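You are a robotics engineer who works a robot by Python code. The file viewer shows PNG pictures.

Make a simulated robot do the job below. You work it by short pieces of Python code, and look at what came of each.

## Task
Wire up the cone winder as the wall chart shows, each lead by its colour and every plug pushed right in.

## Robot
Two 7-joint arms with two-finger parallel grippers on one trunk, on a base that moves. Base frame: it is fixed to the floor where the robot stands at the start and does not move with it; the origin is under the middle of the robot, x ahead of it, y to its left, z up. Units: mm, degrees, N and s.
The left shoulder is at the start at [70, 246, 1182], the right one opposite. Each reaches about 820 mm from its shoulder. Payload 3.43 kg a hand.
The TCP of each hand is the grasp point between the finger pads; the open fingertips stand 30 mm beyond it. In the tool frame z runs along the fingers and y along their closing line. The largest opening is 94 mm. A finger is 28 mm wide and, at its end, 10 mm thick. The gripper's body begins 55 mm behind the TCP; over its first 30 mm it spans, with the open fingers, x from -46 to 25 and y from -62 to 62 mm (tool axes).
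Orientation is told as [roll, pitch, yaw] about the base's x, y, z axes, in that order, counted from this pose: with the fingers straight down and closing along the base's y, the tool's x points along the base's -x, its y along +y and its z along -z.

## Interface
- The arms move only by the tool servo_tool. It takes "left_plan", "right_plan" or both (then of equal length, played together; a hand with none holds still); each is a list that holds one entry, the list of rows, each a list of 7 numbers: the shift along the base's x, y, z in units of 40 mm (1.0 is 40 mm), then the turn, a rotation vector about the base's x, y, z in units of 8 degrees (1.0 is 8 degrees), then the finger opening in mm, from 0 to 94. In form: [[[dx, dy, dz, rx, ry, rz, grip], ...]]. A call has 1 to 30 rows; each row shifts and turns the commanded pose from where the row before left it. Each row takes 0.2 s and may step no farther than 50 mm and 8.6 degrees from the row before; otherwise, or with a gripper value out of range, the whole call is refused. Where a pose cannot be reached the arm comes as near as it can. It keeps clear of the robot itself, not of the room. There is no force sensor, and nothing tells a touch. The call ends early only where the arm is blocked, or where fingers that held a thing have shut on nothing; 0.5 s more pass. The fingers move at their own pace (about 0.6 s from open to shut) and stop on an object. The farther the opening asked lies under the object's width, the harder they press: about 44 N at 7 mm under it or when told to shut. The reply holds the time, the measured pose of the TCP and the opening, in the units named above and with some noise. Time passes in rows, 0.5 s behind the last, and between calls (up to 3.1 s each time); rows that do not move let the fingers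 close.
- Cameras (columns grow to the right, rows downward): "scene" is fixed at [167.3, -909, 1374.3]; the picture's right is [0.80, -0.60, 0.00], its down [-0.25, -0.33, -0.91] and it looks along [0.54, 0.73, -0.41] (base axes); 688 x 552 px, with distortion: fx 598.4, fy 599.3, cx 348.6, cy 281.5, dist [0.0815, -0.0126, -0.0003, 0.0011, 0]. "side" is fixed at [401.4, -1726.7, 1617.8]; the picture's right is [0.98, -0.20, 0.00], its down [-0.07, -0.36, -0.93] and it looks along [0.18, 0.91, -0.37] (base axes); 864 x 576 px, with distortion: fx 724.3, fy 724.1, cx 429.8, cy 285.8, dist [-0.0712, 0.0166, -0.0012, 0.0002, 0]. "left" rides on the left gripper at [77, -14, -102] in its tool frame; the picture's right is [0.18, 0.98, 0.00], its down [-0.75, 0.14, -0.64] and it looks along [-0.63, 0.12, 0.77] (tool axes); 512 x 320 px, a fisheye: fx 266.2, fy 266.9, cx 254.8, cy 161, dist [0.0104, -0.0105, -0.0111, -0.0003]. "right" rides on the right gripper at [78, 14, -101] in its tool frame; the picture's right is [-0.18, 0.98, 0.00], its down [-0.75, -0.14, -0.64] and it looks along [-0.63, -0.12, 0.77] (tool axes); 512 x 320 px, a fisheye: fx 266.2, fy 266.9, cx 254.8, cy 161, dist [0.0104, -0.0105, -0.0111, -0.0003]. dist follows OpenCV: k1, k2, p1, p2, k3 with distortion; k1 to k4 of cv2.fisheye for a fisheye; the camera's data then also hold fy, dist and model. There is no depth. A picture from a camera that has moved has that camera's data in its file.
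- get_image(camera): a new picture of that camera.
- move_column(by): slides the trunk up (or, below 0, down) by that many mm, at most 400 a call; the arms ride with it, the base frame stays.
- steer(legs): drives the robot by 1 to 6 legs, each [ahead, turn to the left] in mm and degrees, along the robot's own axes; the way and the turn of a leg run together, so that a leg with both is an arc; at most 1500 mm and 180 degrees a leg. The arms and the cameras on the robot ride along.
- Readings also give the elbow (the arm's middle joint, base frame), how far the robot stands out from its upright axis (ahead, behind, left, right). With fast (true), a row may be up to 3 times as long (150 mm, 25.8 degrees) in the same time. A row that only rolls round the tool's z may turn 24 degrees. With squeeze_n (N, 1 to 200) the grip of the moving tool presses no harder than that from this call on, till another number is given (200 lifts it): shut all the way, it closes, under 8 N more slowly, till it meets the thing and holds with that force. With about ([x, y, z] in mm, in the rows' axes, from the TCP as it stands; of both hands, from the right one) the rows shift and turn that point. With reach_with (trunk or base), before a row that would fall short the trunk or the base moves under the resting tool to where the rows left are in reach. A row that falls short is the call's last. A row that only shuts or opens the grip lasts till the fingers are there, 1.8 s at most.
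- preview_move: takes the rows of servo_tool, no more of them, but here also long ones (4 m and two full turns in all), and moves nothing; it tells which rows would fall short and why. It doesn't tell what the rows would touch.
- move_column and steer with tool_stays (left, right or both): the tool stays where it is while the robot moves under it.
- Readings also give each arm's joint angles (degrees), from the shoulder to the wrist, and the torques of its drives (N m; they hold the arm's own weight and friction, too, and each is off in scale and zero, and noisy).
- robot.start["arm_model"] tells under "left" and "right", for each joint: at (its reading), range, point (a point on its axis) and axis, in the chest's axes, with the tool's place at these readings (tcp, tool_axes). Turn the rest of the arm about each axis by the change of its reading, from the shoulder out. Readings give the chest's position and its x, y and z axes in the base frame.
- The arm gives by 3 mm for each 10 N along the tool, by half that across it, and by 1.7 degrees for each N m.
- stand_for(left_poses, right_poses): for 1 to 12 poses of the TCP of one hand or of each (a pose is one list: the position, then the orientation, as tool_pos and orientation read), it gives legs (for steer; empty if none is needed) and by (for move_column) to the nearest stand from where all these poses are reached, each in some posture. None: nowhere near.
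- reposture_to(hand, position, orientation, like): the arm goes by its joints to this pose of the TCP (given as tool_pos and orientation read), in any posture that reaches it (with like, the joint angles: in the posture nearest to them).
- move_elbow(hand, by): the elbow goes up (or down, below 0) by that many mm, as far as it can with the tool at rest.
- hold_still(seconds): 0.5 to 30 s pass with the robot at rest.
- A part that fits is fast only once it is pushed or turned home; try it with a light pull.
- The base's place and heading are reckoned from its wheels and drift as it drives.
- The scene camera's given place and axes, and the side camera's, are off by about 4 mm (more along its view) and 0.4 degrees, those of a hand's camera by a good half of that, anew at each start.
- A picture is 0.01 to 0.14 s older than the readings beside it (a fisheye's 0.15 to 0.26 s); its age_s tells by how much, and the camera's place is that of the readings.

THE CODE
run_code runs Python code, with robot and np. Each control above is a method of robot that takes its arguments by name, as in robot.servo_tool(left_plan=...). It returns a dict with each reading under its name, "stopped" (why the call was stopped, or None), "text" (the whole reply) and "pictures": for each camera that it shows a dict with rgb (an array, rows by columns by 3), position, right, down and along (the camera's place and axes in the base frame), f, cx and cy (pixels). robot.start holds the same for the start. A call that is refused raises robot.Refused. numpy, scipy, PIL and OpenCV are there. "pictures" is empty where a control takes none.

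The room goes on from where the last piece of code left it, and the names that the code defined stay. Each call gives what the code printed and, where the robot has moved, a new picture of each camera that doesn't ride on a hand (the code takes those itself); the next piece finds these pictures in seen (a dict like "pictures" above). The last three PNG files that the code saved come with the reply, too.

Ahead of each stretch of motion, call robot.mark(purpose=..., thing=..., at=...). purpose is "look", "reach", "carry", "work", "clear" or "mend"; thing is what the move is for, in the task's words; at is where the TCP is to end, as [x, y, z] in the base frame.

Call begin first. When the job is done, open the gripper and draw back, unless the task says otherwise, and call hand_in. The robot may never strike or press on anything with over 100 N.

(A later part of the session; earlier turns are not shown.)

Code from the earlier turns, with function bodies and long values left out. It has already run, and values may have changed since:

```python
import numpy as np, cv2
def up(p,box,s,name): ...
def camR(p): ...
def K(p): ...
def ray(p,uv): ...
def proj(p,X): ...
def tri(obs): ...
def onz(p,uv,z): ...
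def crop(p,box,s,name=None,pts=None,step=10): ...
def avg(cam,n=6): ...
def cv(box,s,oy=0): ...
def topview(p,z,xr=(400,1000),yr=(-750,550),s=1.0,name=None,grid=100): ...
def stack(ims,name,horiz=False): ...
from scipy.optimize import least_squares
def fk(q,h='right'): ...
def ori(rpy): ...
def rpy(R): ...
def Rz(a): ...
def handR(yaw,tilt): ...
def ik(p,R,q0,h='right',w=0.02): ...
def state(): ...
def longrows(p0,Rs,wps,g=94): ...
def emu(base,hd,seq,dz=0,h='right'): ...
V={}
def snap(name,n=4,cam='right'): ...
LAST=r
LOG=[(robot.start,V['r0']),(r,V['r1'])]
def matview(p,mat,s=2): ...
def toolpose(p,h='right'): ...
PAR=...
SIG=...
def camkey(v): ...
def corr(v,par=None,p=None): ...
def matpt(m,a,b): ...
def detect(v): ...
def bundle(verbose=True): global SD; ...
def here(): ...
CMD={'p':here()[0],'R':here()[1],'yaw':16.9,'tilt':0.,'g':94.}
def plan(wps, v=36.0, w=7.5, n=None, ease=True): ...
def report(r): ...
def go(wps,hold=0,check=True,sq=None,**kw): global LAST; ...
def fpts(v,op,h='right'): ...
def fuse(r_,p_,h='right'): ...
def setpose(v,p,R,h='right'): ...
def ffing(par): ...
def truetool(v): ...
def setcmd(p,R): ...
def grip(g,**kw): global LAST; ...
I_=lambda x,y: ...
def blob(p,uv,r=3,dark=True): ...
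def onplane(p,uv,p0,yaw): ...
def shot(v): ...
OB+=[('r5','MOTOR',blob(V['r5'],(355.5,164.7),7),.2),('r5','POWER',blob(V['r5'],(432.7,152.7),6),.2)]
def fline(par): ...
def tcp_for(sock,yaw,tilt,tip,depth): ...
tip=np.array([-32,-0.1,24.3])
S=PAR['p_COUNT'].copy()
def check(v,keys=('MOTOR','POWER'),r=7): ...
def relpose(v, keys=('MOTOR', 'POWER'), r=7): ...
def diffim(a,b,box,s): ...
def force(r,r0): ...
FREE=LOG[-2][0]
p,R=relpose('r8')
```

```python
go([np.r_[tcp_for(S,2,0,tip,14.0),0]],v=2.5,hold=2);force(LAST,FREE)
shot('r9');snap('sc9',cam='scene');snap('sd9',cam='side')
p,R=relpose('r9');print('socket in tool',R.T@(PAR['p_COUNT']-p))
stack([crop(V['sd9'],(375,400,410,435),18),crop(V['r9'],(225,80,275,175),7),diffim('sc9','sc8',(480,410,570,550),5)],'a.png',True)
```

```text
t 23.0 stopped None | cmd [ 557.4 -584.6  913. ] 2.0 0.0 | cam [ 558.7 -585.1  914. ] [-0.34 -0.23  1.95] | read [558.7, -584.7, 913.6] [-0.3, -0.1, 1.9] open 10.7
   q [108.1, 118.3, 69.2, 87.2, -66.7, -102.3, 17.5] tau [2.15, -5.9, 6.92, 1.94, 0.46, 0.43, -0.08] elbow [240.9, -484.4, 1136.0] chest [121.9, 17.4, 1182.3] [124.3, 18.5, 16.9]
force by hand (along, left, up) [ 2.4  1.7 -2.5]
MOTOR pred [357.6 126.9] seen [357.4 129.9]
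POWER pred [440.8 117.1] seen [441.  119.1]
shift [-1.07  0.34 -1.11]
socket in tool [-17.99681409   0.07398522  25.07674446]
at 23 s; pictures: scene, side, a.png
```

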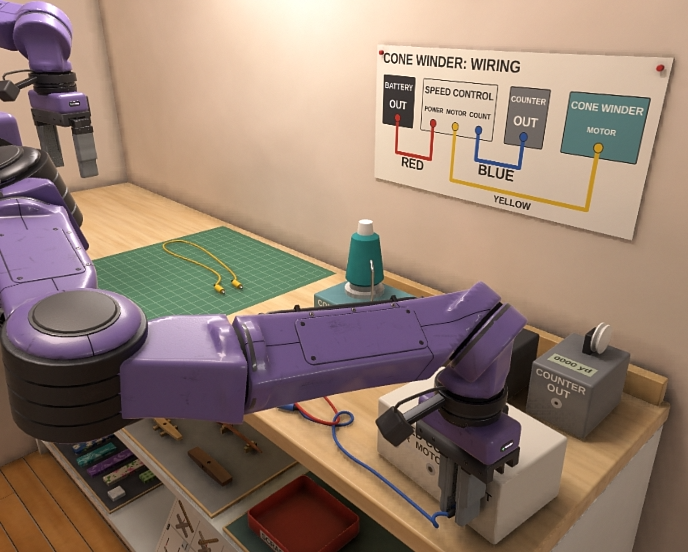

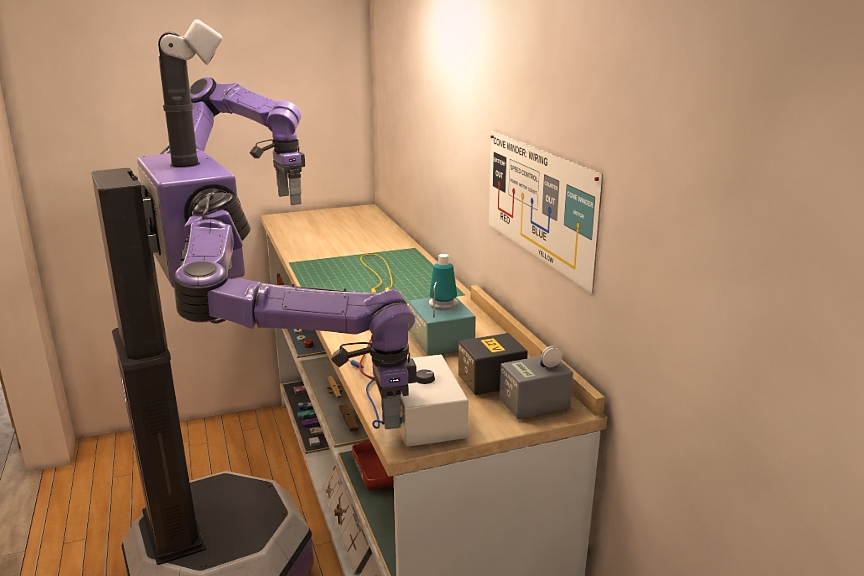

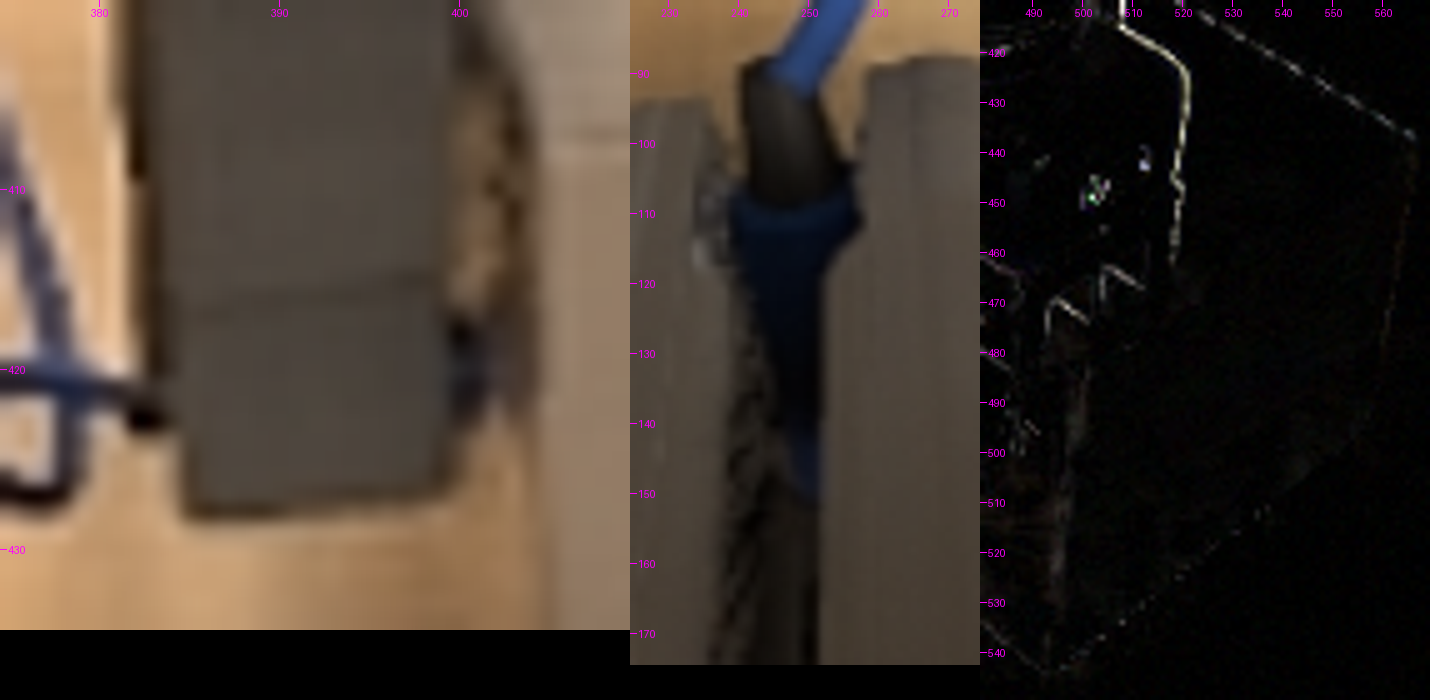

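```python
go([np.r_[tcp_for(S,2,0,tip,11.2),0]],v=2.5,hold=2);force(LAST,FREE)
shot('r10');snap('sc10',cam='scene');snap('sd10',cam='side')
p,R=relpose('r10');print('socket in tool',R.T@(PAR['p_COUNT']-p))
stack([crop(V['sd10'],(375,400,410,435),18),crop(V['r10'],(225,80,275,175),7),diffim('sc10','sc9',(480,410,570,550),5)],'a.png',True)
stack([crop(V['sc10'],(260,380,380,470),7),crop(V['sd10'],(335,335,395,435),8)],'b.png',True)
```

```text
t 23.9 stopped None | cmd [ 554.6 -584.7  913. ] 2.0 0.0 | cam [ 558.7 -585.7  913. ] [-0.23 -0.4   1.91] | read [558.3, -584.6, 913.5] [-0.2, -0.3, 1.9] open 10.7
   q [108.0, 118.9, 69.6, 87.9, -66.8, -102.2, 17.6] tau [0.08, -3.76, 6.71, 1.35, 0.25, -0.76, -0.1] elbow [235.5, -485.9, 1137.0] chest [124.3, 16.6, 1181.9] [124.3, 18.5, 16.9]
force by hand (along, left, up) [-4.8  2.5  1.1]
MOTOR pred [357.8 126.8] seen [357.3 129.9]
POWER pred [441.  116.9] seen [441.  118.9]
shift [-1.05  0.54 -1.15]
socket in tool [-17.81293101  -0.09809499  24.70313782]
at 24 s; pictures: scene, side, a.png, b.png
```

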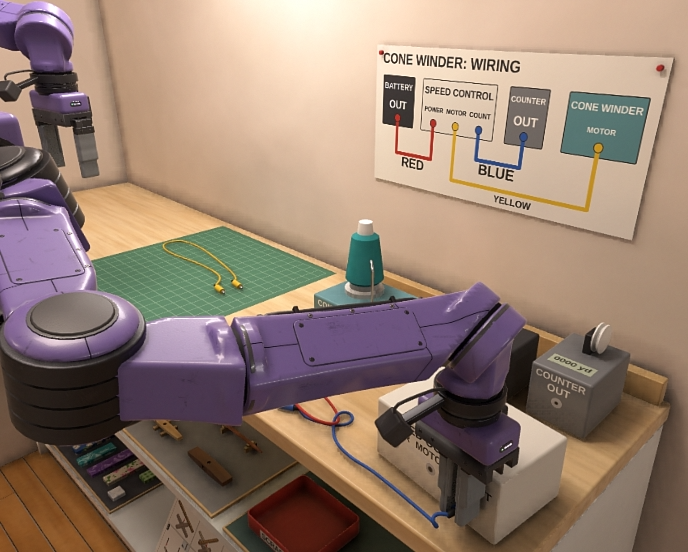

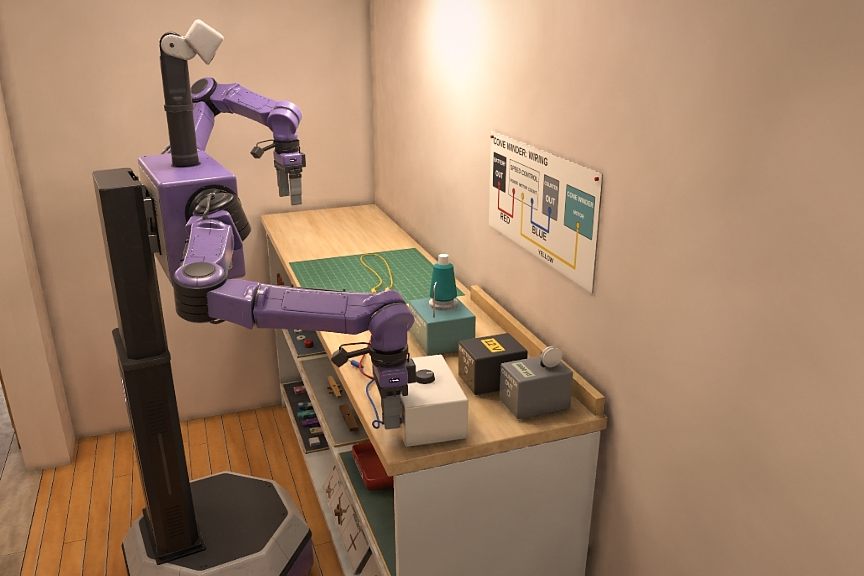

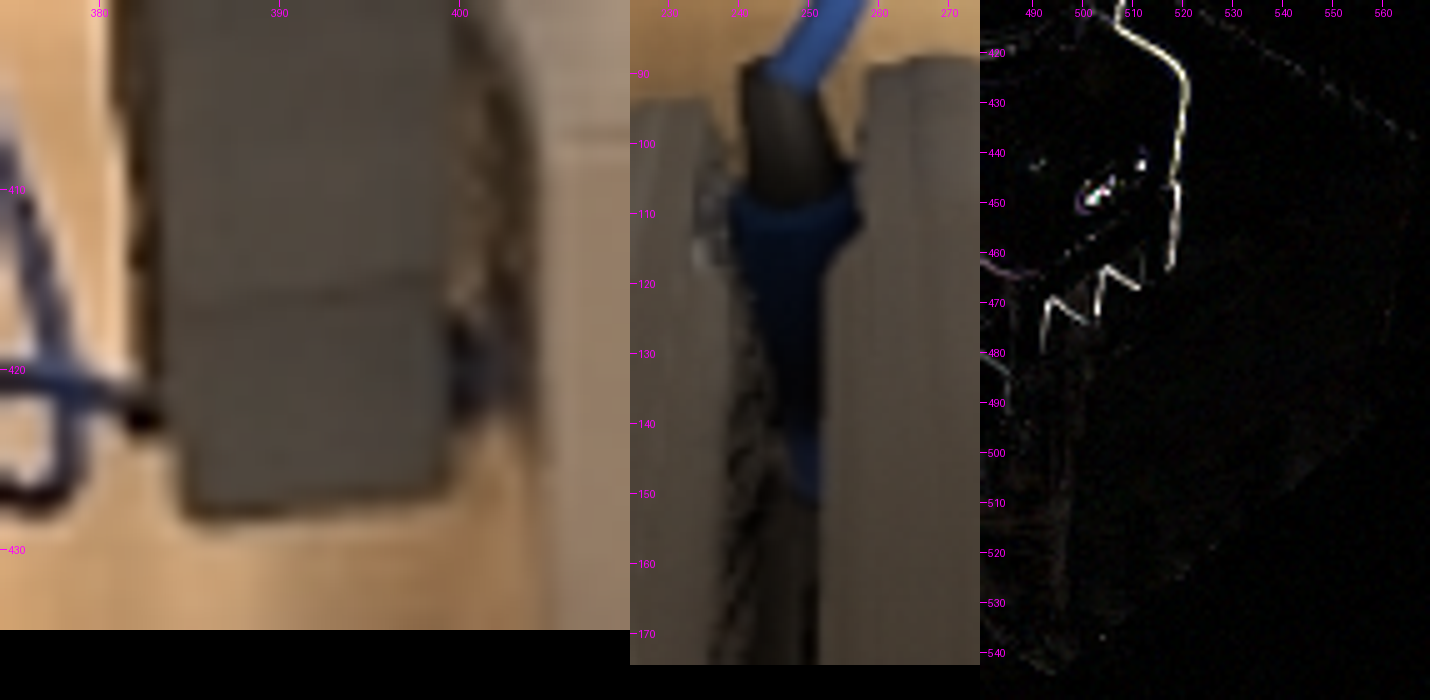

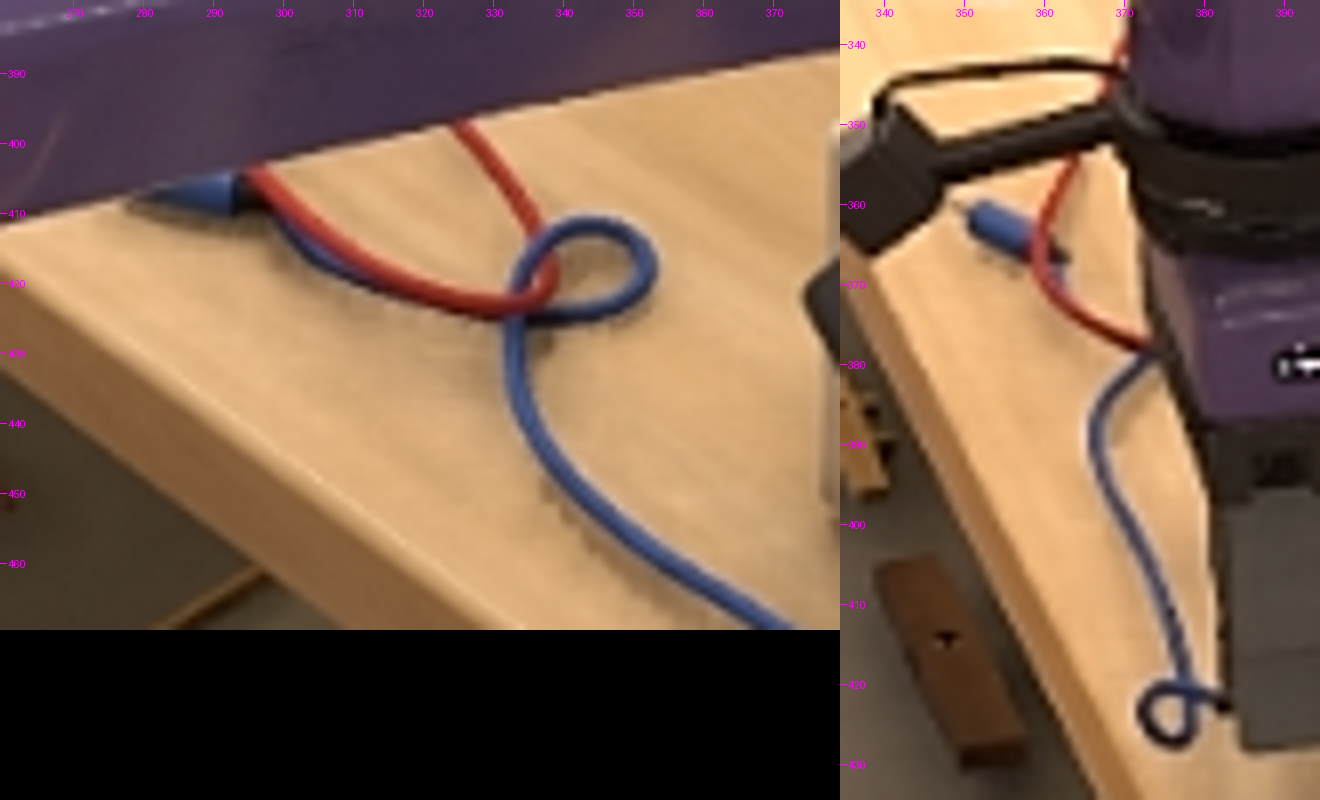

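```python
robot.mark(purpose='clear',thing='blue plug in COUNT',at=[530,-470,1000])
a=tcp_for(S,2,0,tip,13.5)
go([np.r_[a,30]],n=1,check=False)
shot('r11')
go([(552,-584,945,2,0,30),(530,-470,1000,15,0,32)],hold=1)
shot('r12');snap('sc12',cam='scene');snap('sd12',cam='side')
crop(V['r11'],(200,70,380,190),7,'a.png')
crop(V['r12'],(0,0,512,320),3,'b.png',step=20)
```

```text
t 24.9 stopped None | cmd [ 556.9 -584.6  913. ] 2.0 0.0 | cam [ 557.8 -584.7  914. ] [0.16 0.04 1.76] | read [556.8, -584.6, 913.8] [0.2, 0.1, 1.9] open 29.4
   q [107.9, 118.5, 69.4, 87.2, -66.1, -102.6, 17.5] tau [1.82, -5.61, 7.66, 1.02, 0.0, 0.01, -0.03] elbow [240.0, -484.8, 1141.8] chest [123.0, 16.7, 1183.3] [124.2, 18.5, 16.9]
t 26.8 stopped None | cmd [ 530. -470. 1000.] 15.0 0.0 | cam [ 531.5 -471.  1000.7] [-0.17  0.11 14.89] | read [532.0, -470.6, 1001.1] [-0.3, 0.1, 14.8] open 32.6
   q [101.3, 125.8, 85.6, 115.8, -53.0, -120.2, 33.0] tau [0.47, -2.78, 7.41, 0.84, 0.09, -0.02, -0.03] elbow [198.3, -483.2, 1151.5] chest [123.6, 17.4, 1181.7] [124.2, 18.5, 16.9]
at 27 s; pictures: scene, side, a.png, b.png
```

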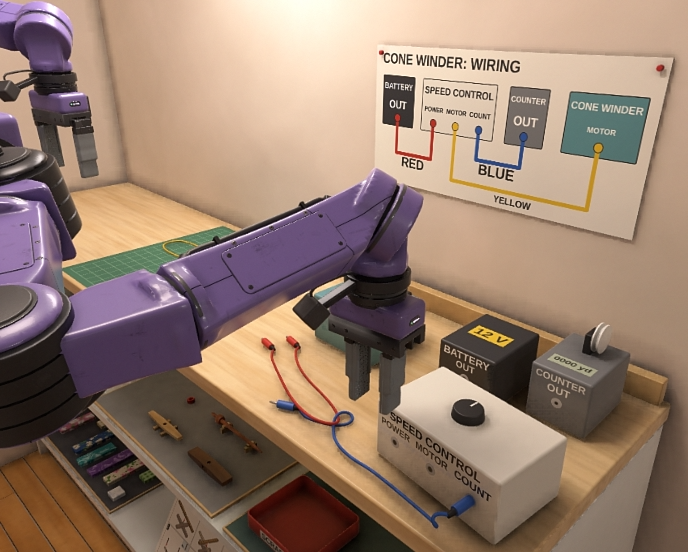

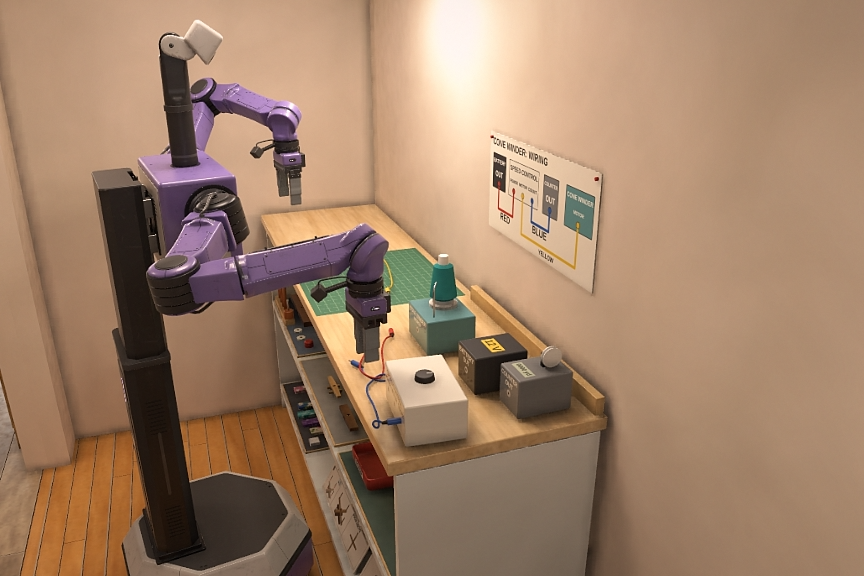

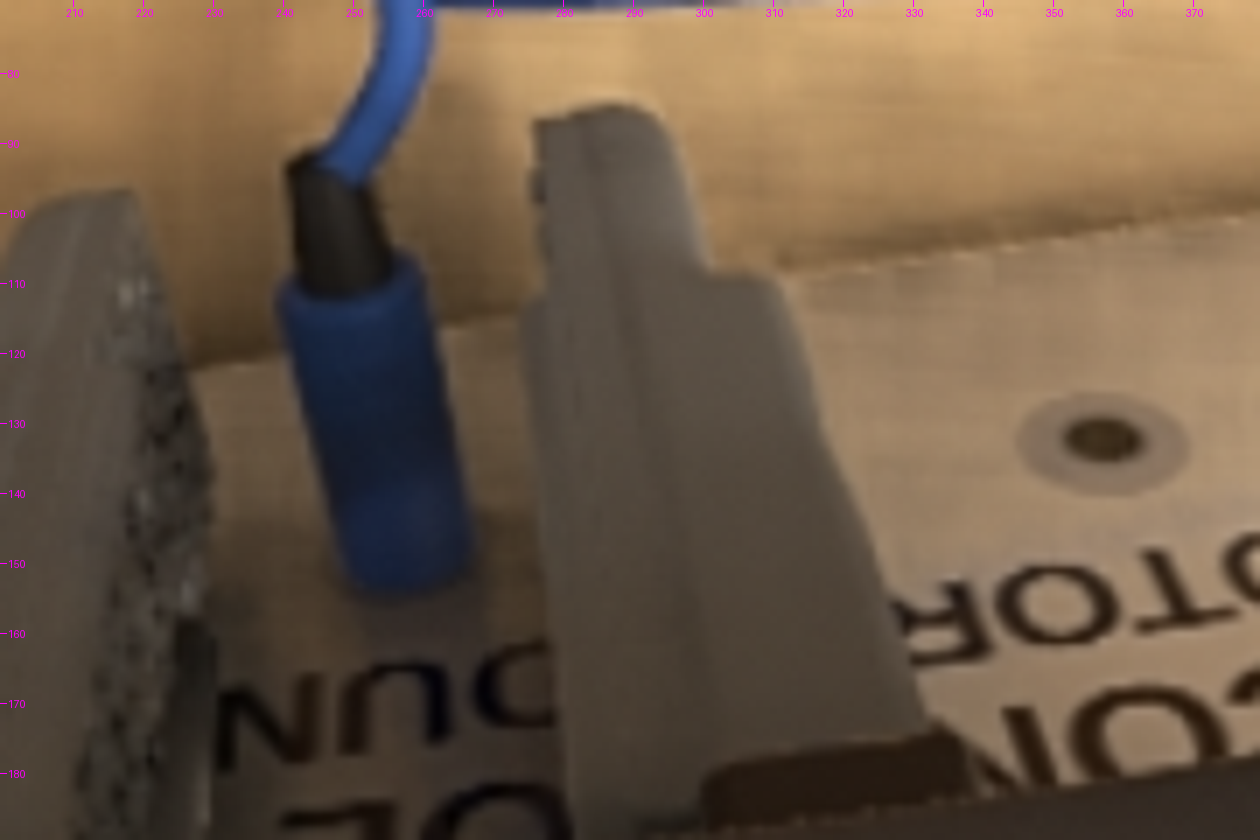

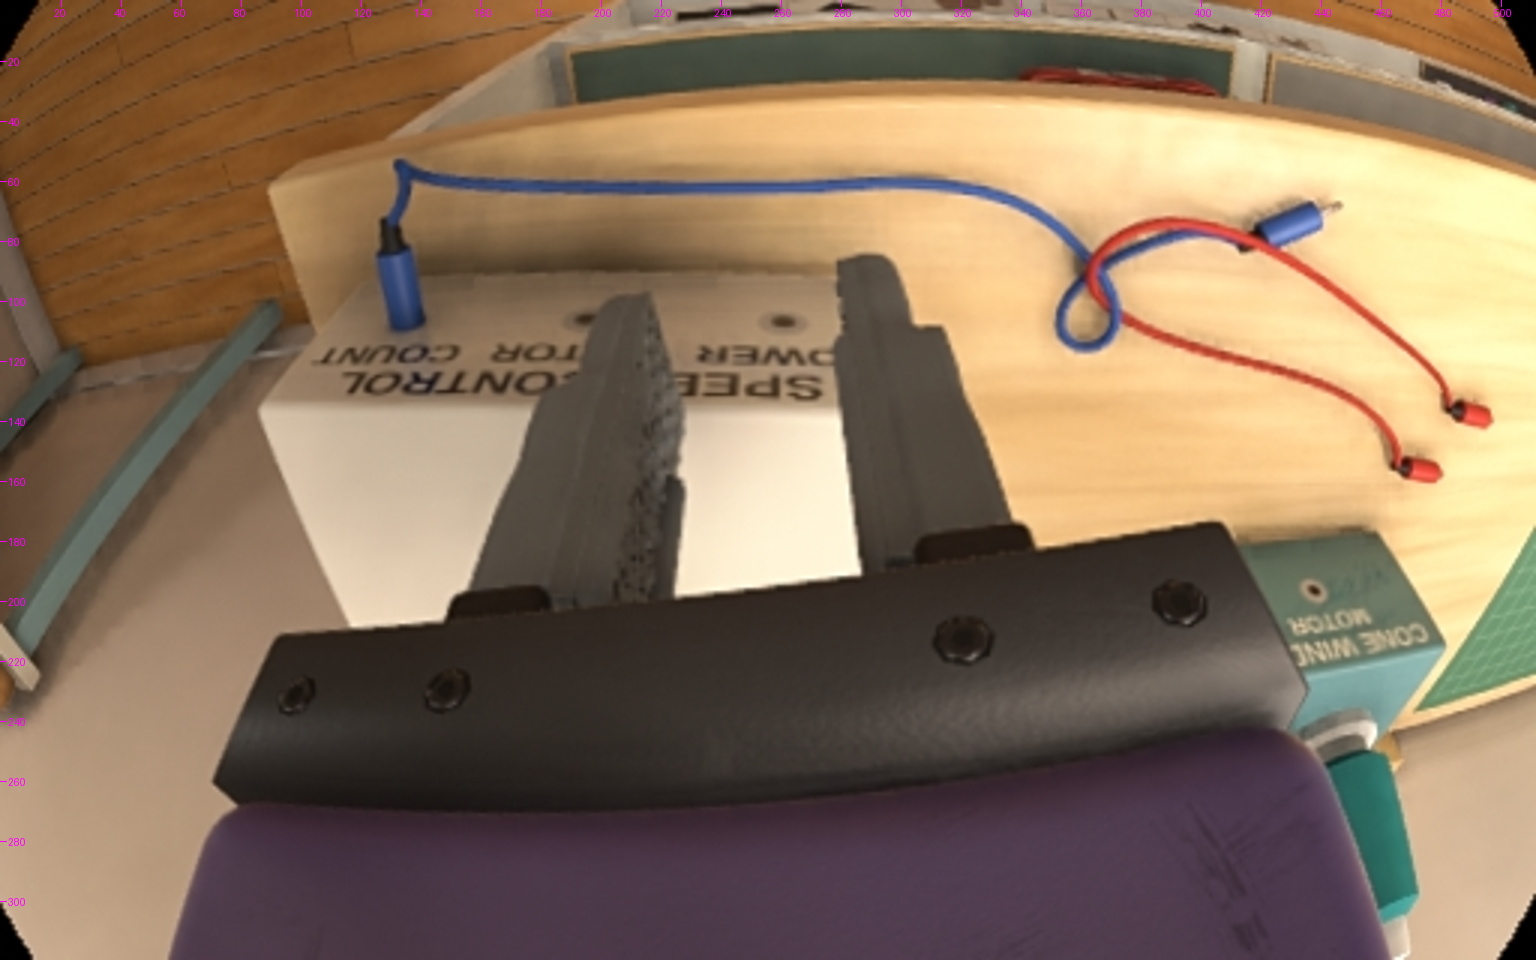

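```python
stack([crop(V['r12'],(335,55,455,130),12),crop(V['sc12'],(265,380,365,440),12)],'a.png')
stack([topview(corr('r12'),854,xr=(440,720),yr=(-660,-60),s=2.3,grid=50),topview(corr('sc12'),854,xr=(440,720),yr=(-660,-60),s=2.3,grid=50)],'b.png')
stack([crop(V['sc12'],(420,480,490,535),12),crop(V['sd12'],(340,320,410,435),6)],'c.png',True)
```

```text
at 27 s; pictures: a.png, b.png, c.png
```

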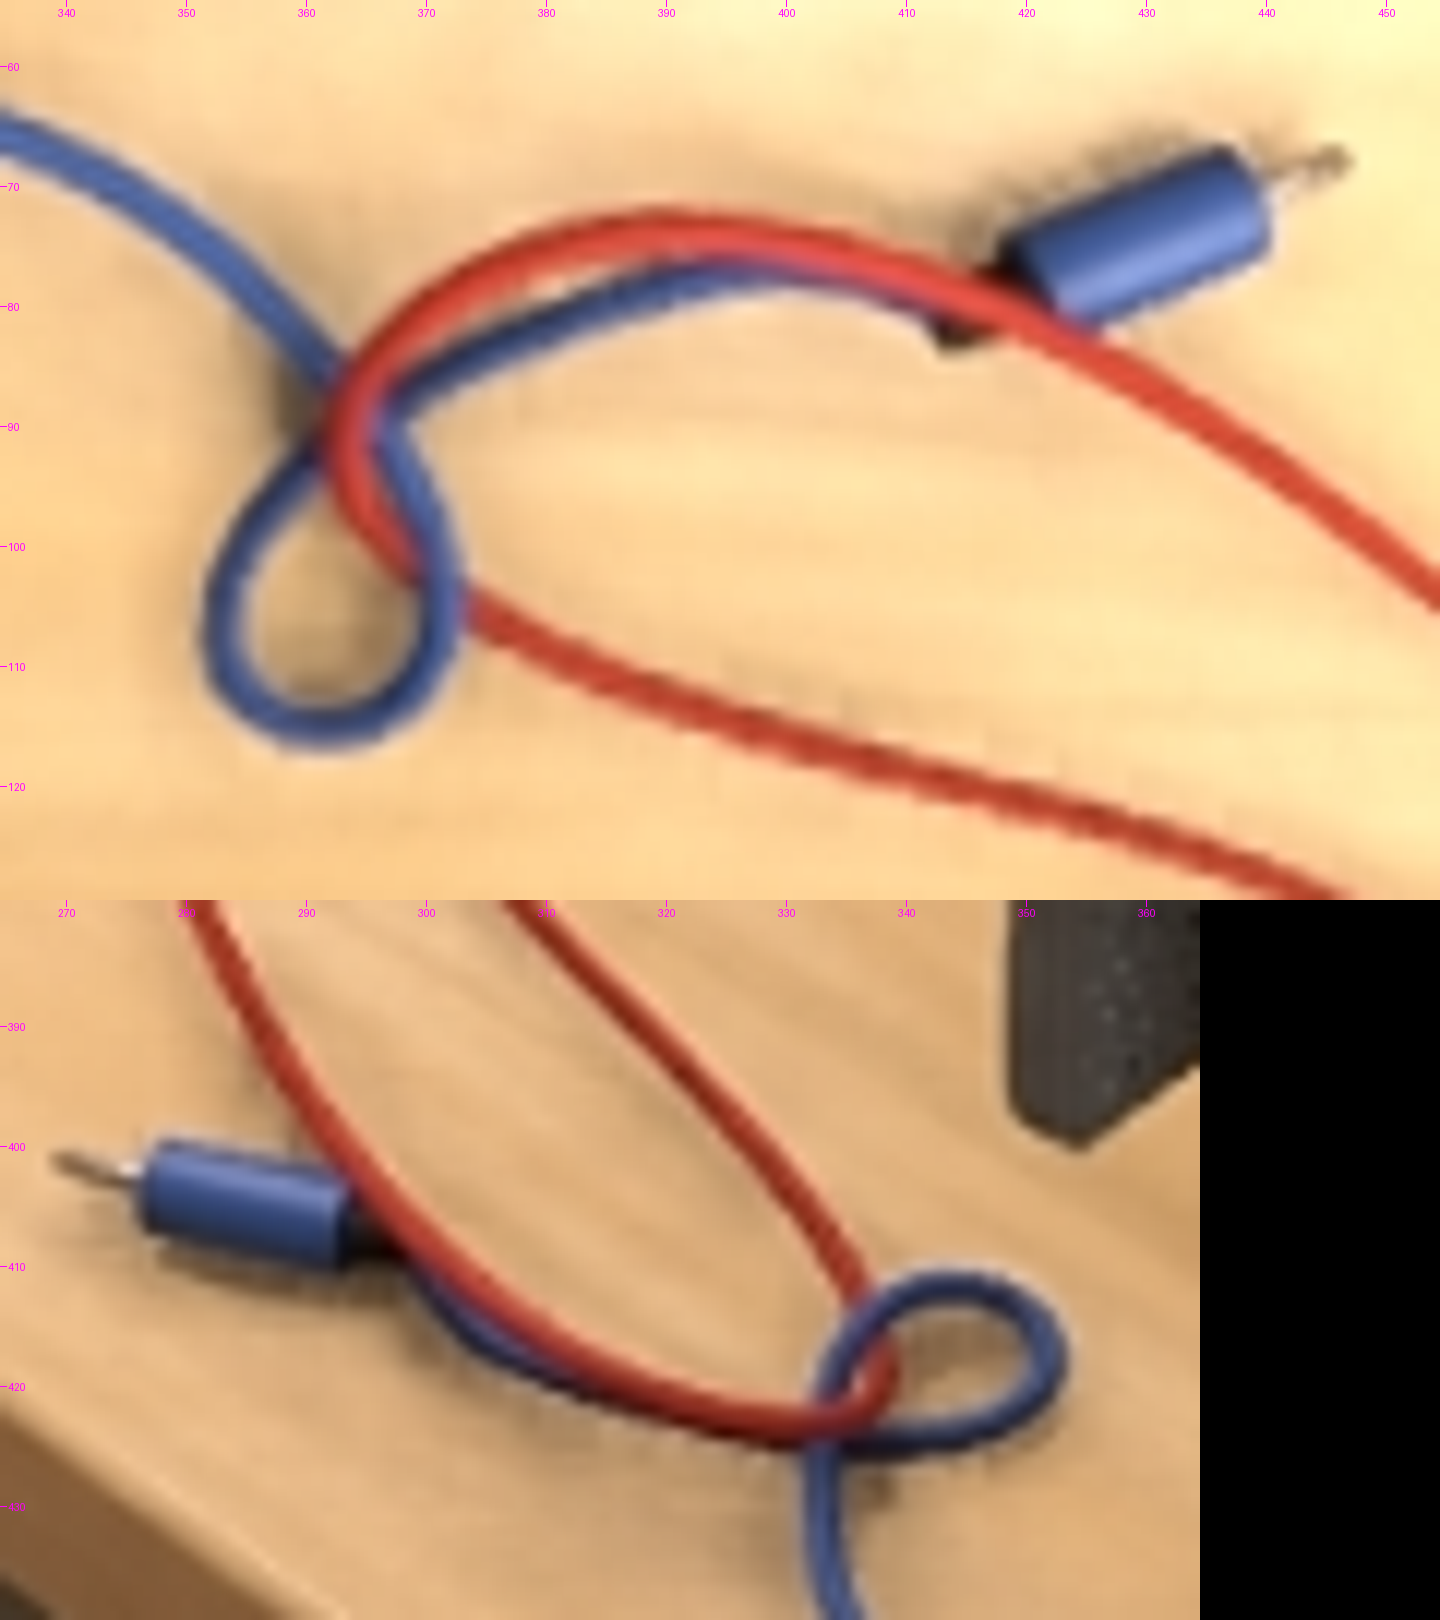

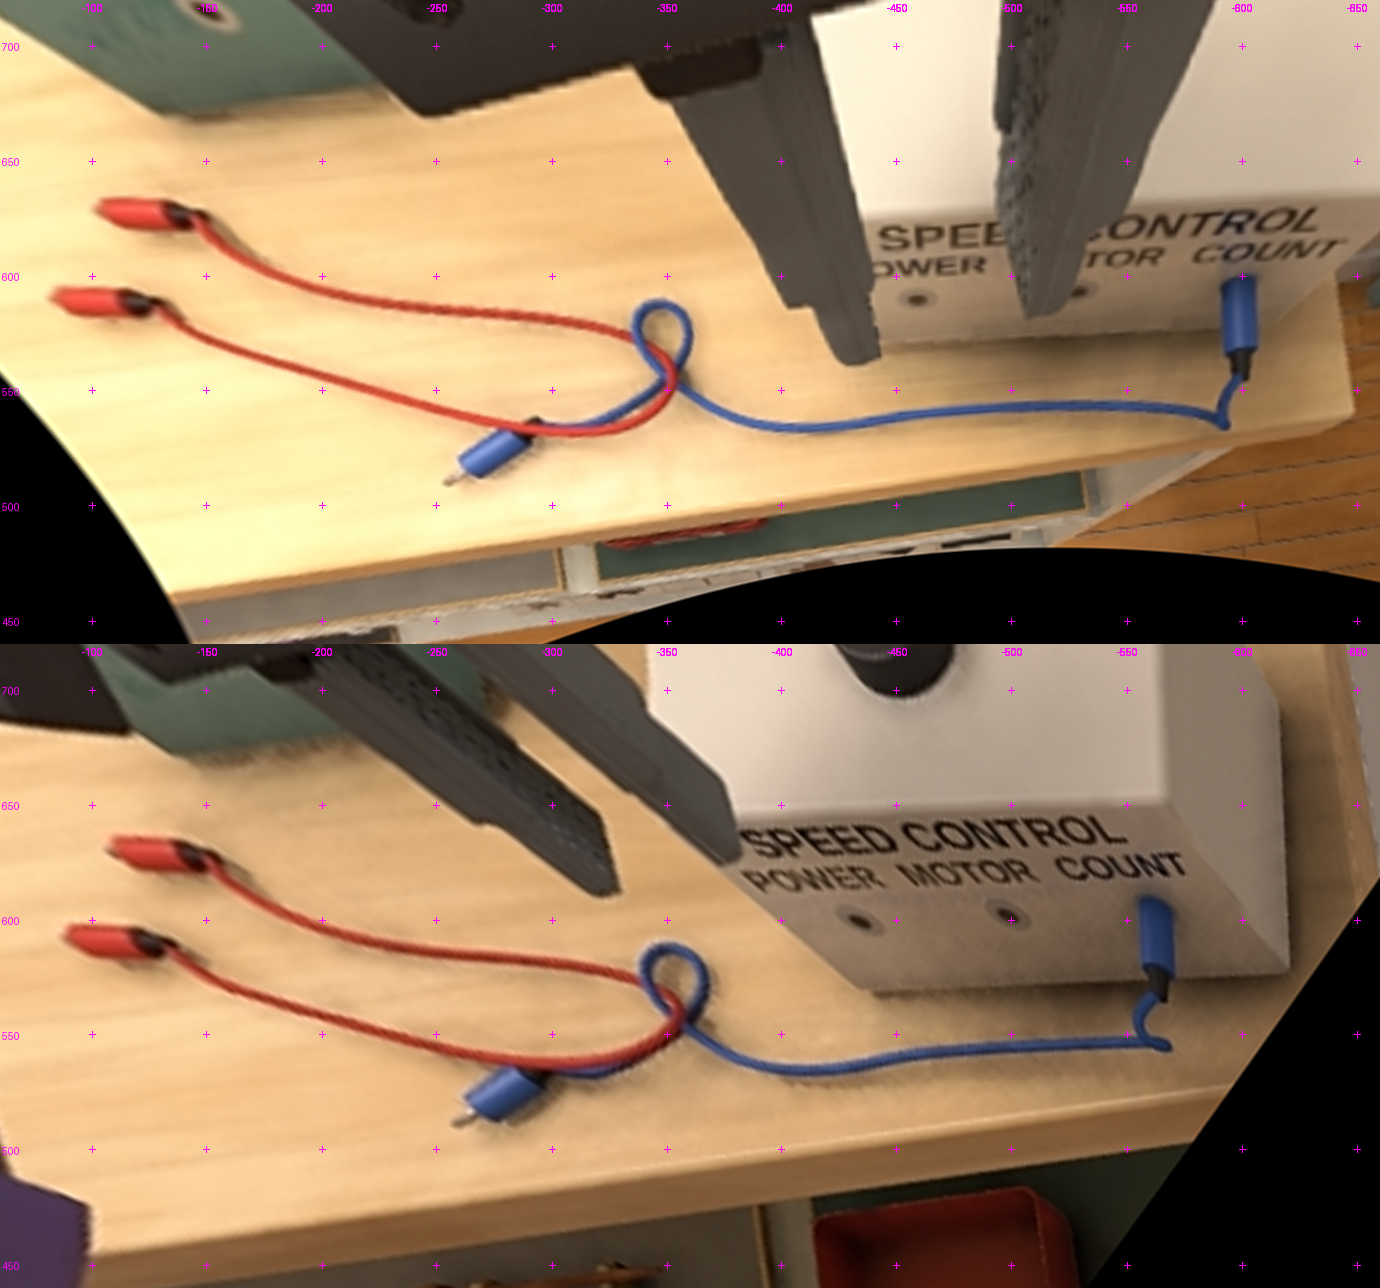

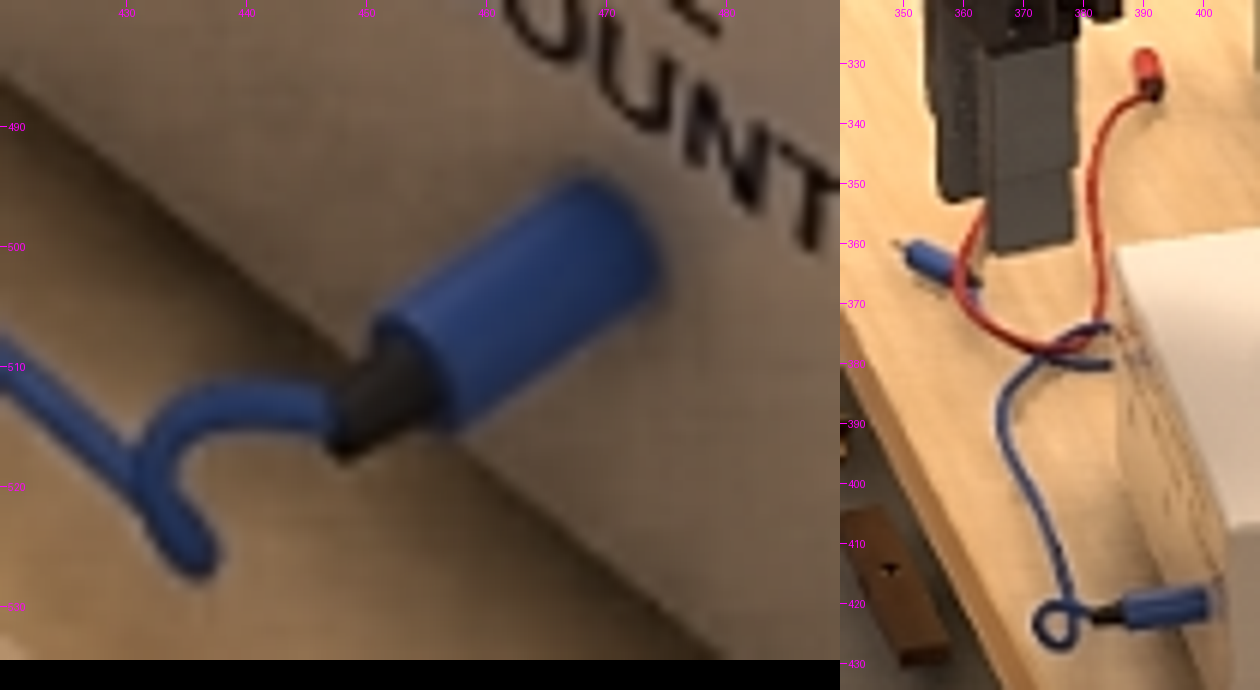

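```python
def redmask(p): 
    a=p['rgb'].astype(float);return (a[...,0]>1.7*a[...,1])&(a[...,0]>1.7*a[...,2])
X,e=tri([(corr('sc12'),(266.5,342.7)),(corr('l2',p=V['l1']),(37,59.7))]);print(X,e)
robot.mark(purpose='reach',thing='red lead, first plug',at=[589,-113,881])
go([(560,-280,985,55,0,32),(589,-113,925,87,0,32)],hold=2)
shot('r13');snap('sc13',cam='scene');print(detect('r13'))
crop(V['r13'],(0,0,512,320),2,'a.png',step=20)
crop(V['r13'],(170,40,310,140),10,'b.png')
```

```text
[ 589.  -110.7  856.3] [0.2, 0.2]
t 30.1 stopped None | cmd [ 589. -113.  925.] 87.0 0.0 | cam [ 591.  -113.5  924.6] [-3.000e-01 -5.000e-02  8.681e+01] | read [590.2, -112.7, 924.5] [-0.3, 0.0, 86.9] open 32.6
   q [97.2, 70.2, 70.2, 124.6, -67.9, -93.0, 12.3] tau [10.07, -1.3, 6.77, 0.47, -0.06, 0.09, 0.01] elbow [457.9, -413.9, 1185.2] chest [123.7, 17.3, 1181.7] [124.2, 18.5, 16.9]
0
at 30 s; pictures: scene, side, a.png, b.png
```

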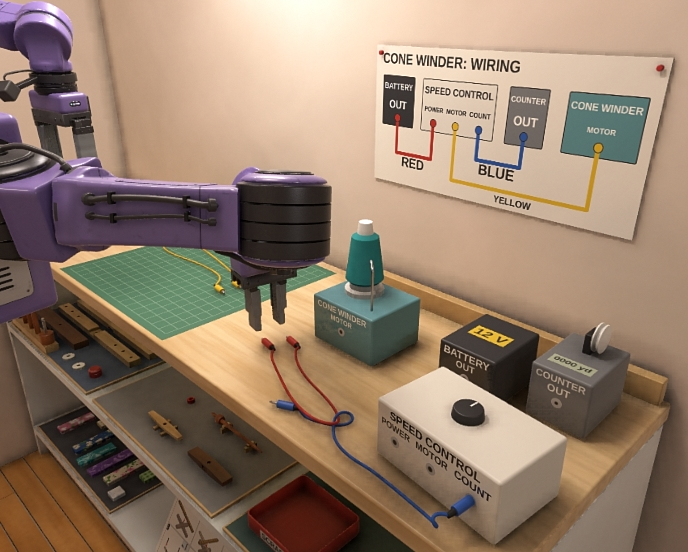

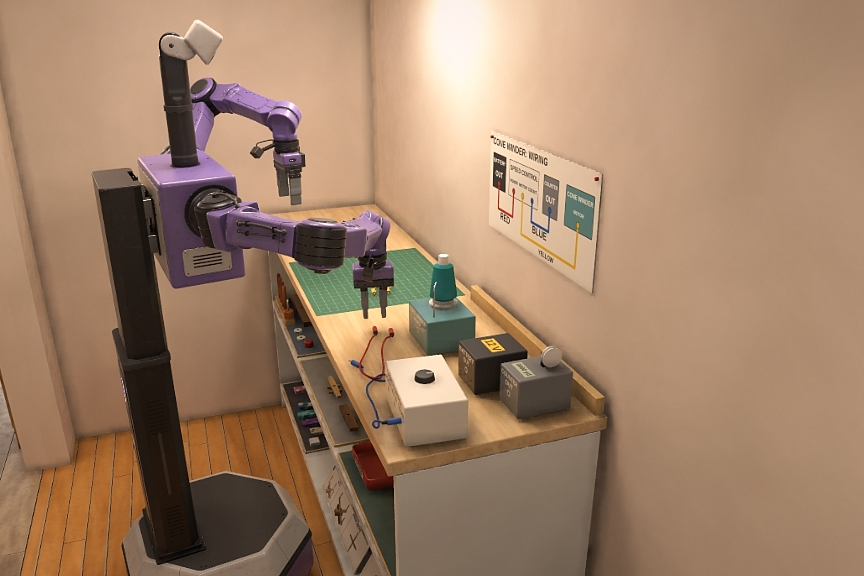

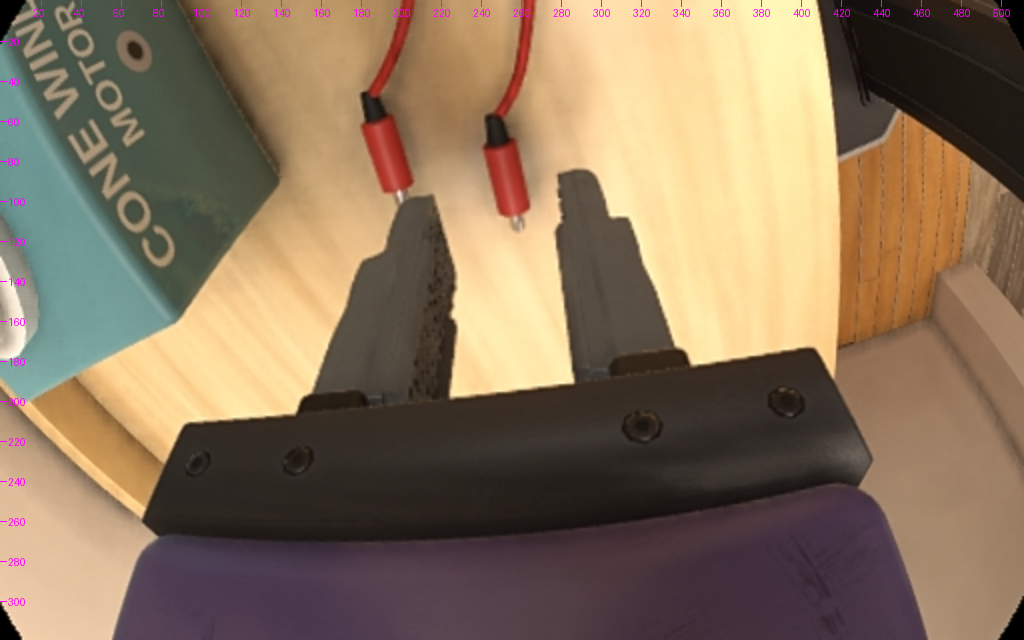

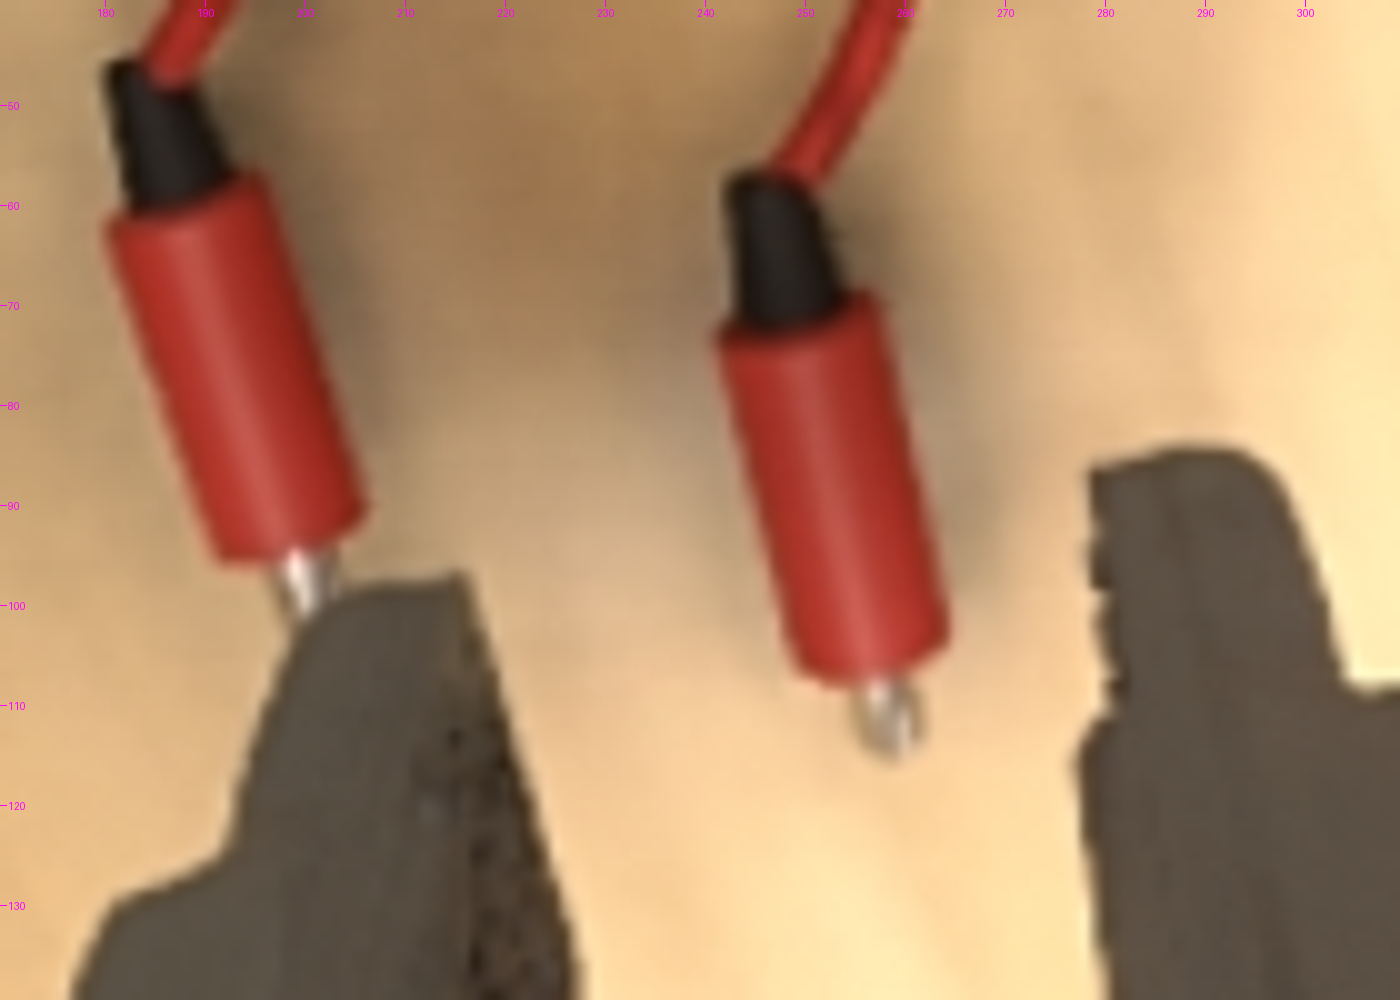

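```python
def addobs(v,k,uv,s=.25):
    OB.append((v,k,uv,s))
    if 'v_'+v not in PAR and v[0]!='s': PAR['v_'+v]=np.zeros(6);SIG['v_'+v]=np.array([.6,.6,.6,.1,.1,.1])
for v,uv,r_ in (('r13',(66.7,24.5),7),('r12',(437.8,196.2),3)):
    b=blob(V[v],uv,r_);print(b,proj(corr(v),PAR['p_w_sock']));addobs(v,'w_sock',b)
bundle(False);print(PAR['cam_r'],PAR['mat'],PAR['p_w_sock'],PAR['p_POWER'],PAR['v_r13'],PAR['v_r12'])
def plugfit(v,f,rear,front,tipuv,z):
    c=corr(v);m=[]
    for a,b in (rear,front):
        u,w=onz(c,f(*a),z),onz(c,f(*b),z);m.append((u+w)/2);print('dia',np.linalg.norm(u-w).round(1),m[-1])
    t=onz(c,f(*tipuv),z);d=m[1]-m[0];d2=t-m[0]
    print('len',np.linalg.norm(d).round(1),'pin',np.linalg.norm(t-m[1]).round(1),'yaw',np.degrees(np.arctan2(d[1],d[0])).round(1),np.degrees(np.arctan2(d2[1],d2[0])).round(1))
    return m[1],np.degrees(np.arctan2((d+d2)[1],(d+d2)[0])),t
G=cv((170,40),10)
Ff,yw,tp=plugfit('r13',G,((718,340),(878,300)),((796,668),(951,637)),(897,763),855.3)
print(truetool('r13')[0],rpy(truetool('r13')[1]))
```

```text
(67.10399263550923, 24.737459721609184) [[66.62395832 21.2284391 ]]
(437.64965271498306, 196.34326076003651) [[434.62070139 196.65522707]]
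[ 2.67247548  4.23885209  3.50581603 -0.12427406  0.09759878  0.09768854] [467.17489329  35.61569553   8.10405914 849.52390478  24.15282806
  25.35946528] [ 679.62719253 -200.2447654   889.19914471] [ 570.87563061 -463.79411416  888.17271051] [ 0.08123496 -0.78051123 -0.40214765 -0.05202821  0.01576635 -0.03836001] [-0.80657889  0.19396191  0.56957183  0.01683511  0.30453347 -0.04119098]
dia 11.1 [ 589.95 -124.35  855.3 ]
dia 11.4 [591.   -98.35 855.3 ]
len 26.0 pin 9.4 yaw 87.7 87.7
[ 590.23670898 -114.09722724  924.28582503] [-2.60378750e-01  2.35452807e-02  8.68499173e+01]
at 30 s; pictures: none, as the robot has not moved
```

```python
setcmd(*truetool('r13'))
g=Ff-Rz(yw)[:,0]*18
robot.mark(purpose='reach',thing='red lead, first plug',at=[float(g[0]),float(g[1]),880.4])
go([(g[0],g[1],880.4,yw,0,32)],v=16)
grip(0)
shot('r14');snap('sc14',cam='scene')
stack([crop(V['r14'],(225,80,275,165),8),crop(V['r4'],(225,80,275,165),8),crop(V['sc14'],(240,305,310,365),10)],'a.png',True)
```

```text
t 31.6 stopped None | cmd [ 590.3 -116.3  880.4] 87.7 -0.0 | cam [ 589.9 -114.3  880.4] [1.500e-01 2.000e-02 8.729e+01] | read [589.1, -114.5, 881.3] [0.2, 0.2, 87.4] open 32.6
   q [92.9, 68.2, 67.2, 121.9, -74.6, -86.2, 9.5] tau [10.31, 0.14, 6.44, 1.32, -0.05, 0.07, -0.06] elbow [463.5, -405.1, 1179.4] chest [123.7, 17.4, 1181.7] [124.2, 18.5, 16.9]
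t 32.2 stopped None | cmd [ 590.3 -116.3  880.4] 87.7 -0.0 | cam [ 588.6 -114.   881.7] [2.700e-01 5.000e-02 8.787e+01] | read [589.1, -114.7, 881.0] [0.4, 0.1, 88.0] open 10.7
   q [92.9, 68.3, 67.2, 121.9, -74.7, -86.2, 8.9] tau [10.45, -0.83, 6.78, 1.05, 0.01, 0.01, -0.06] elbow [463.5, -405.1, 1179.4] chest [123.7, 17.3, 1181.7] [124.2, 18.5, 16.9]
at 32 s; pictures: scene, side, a.png
```

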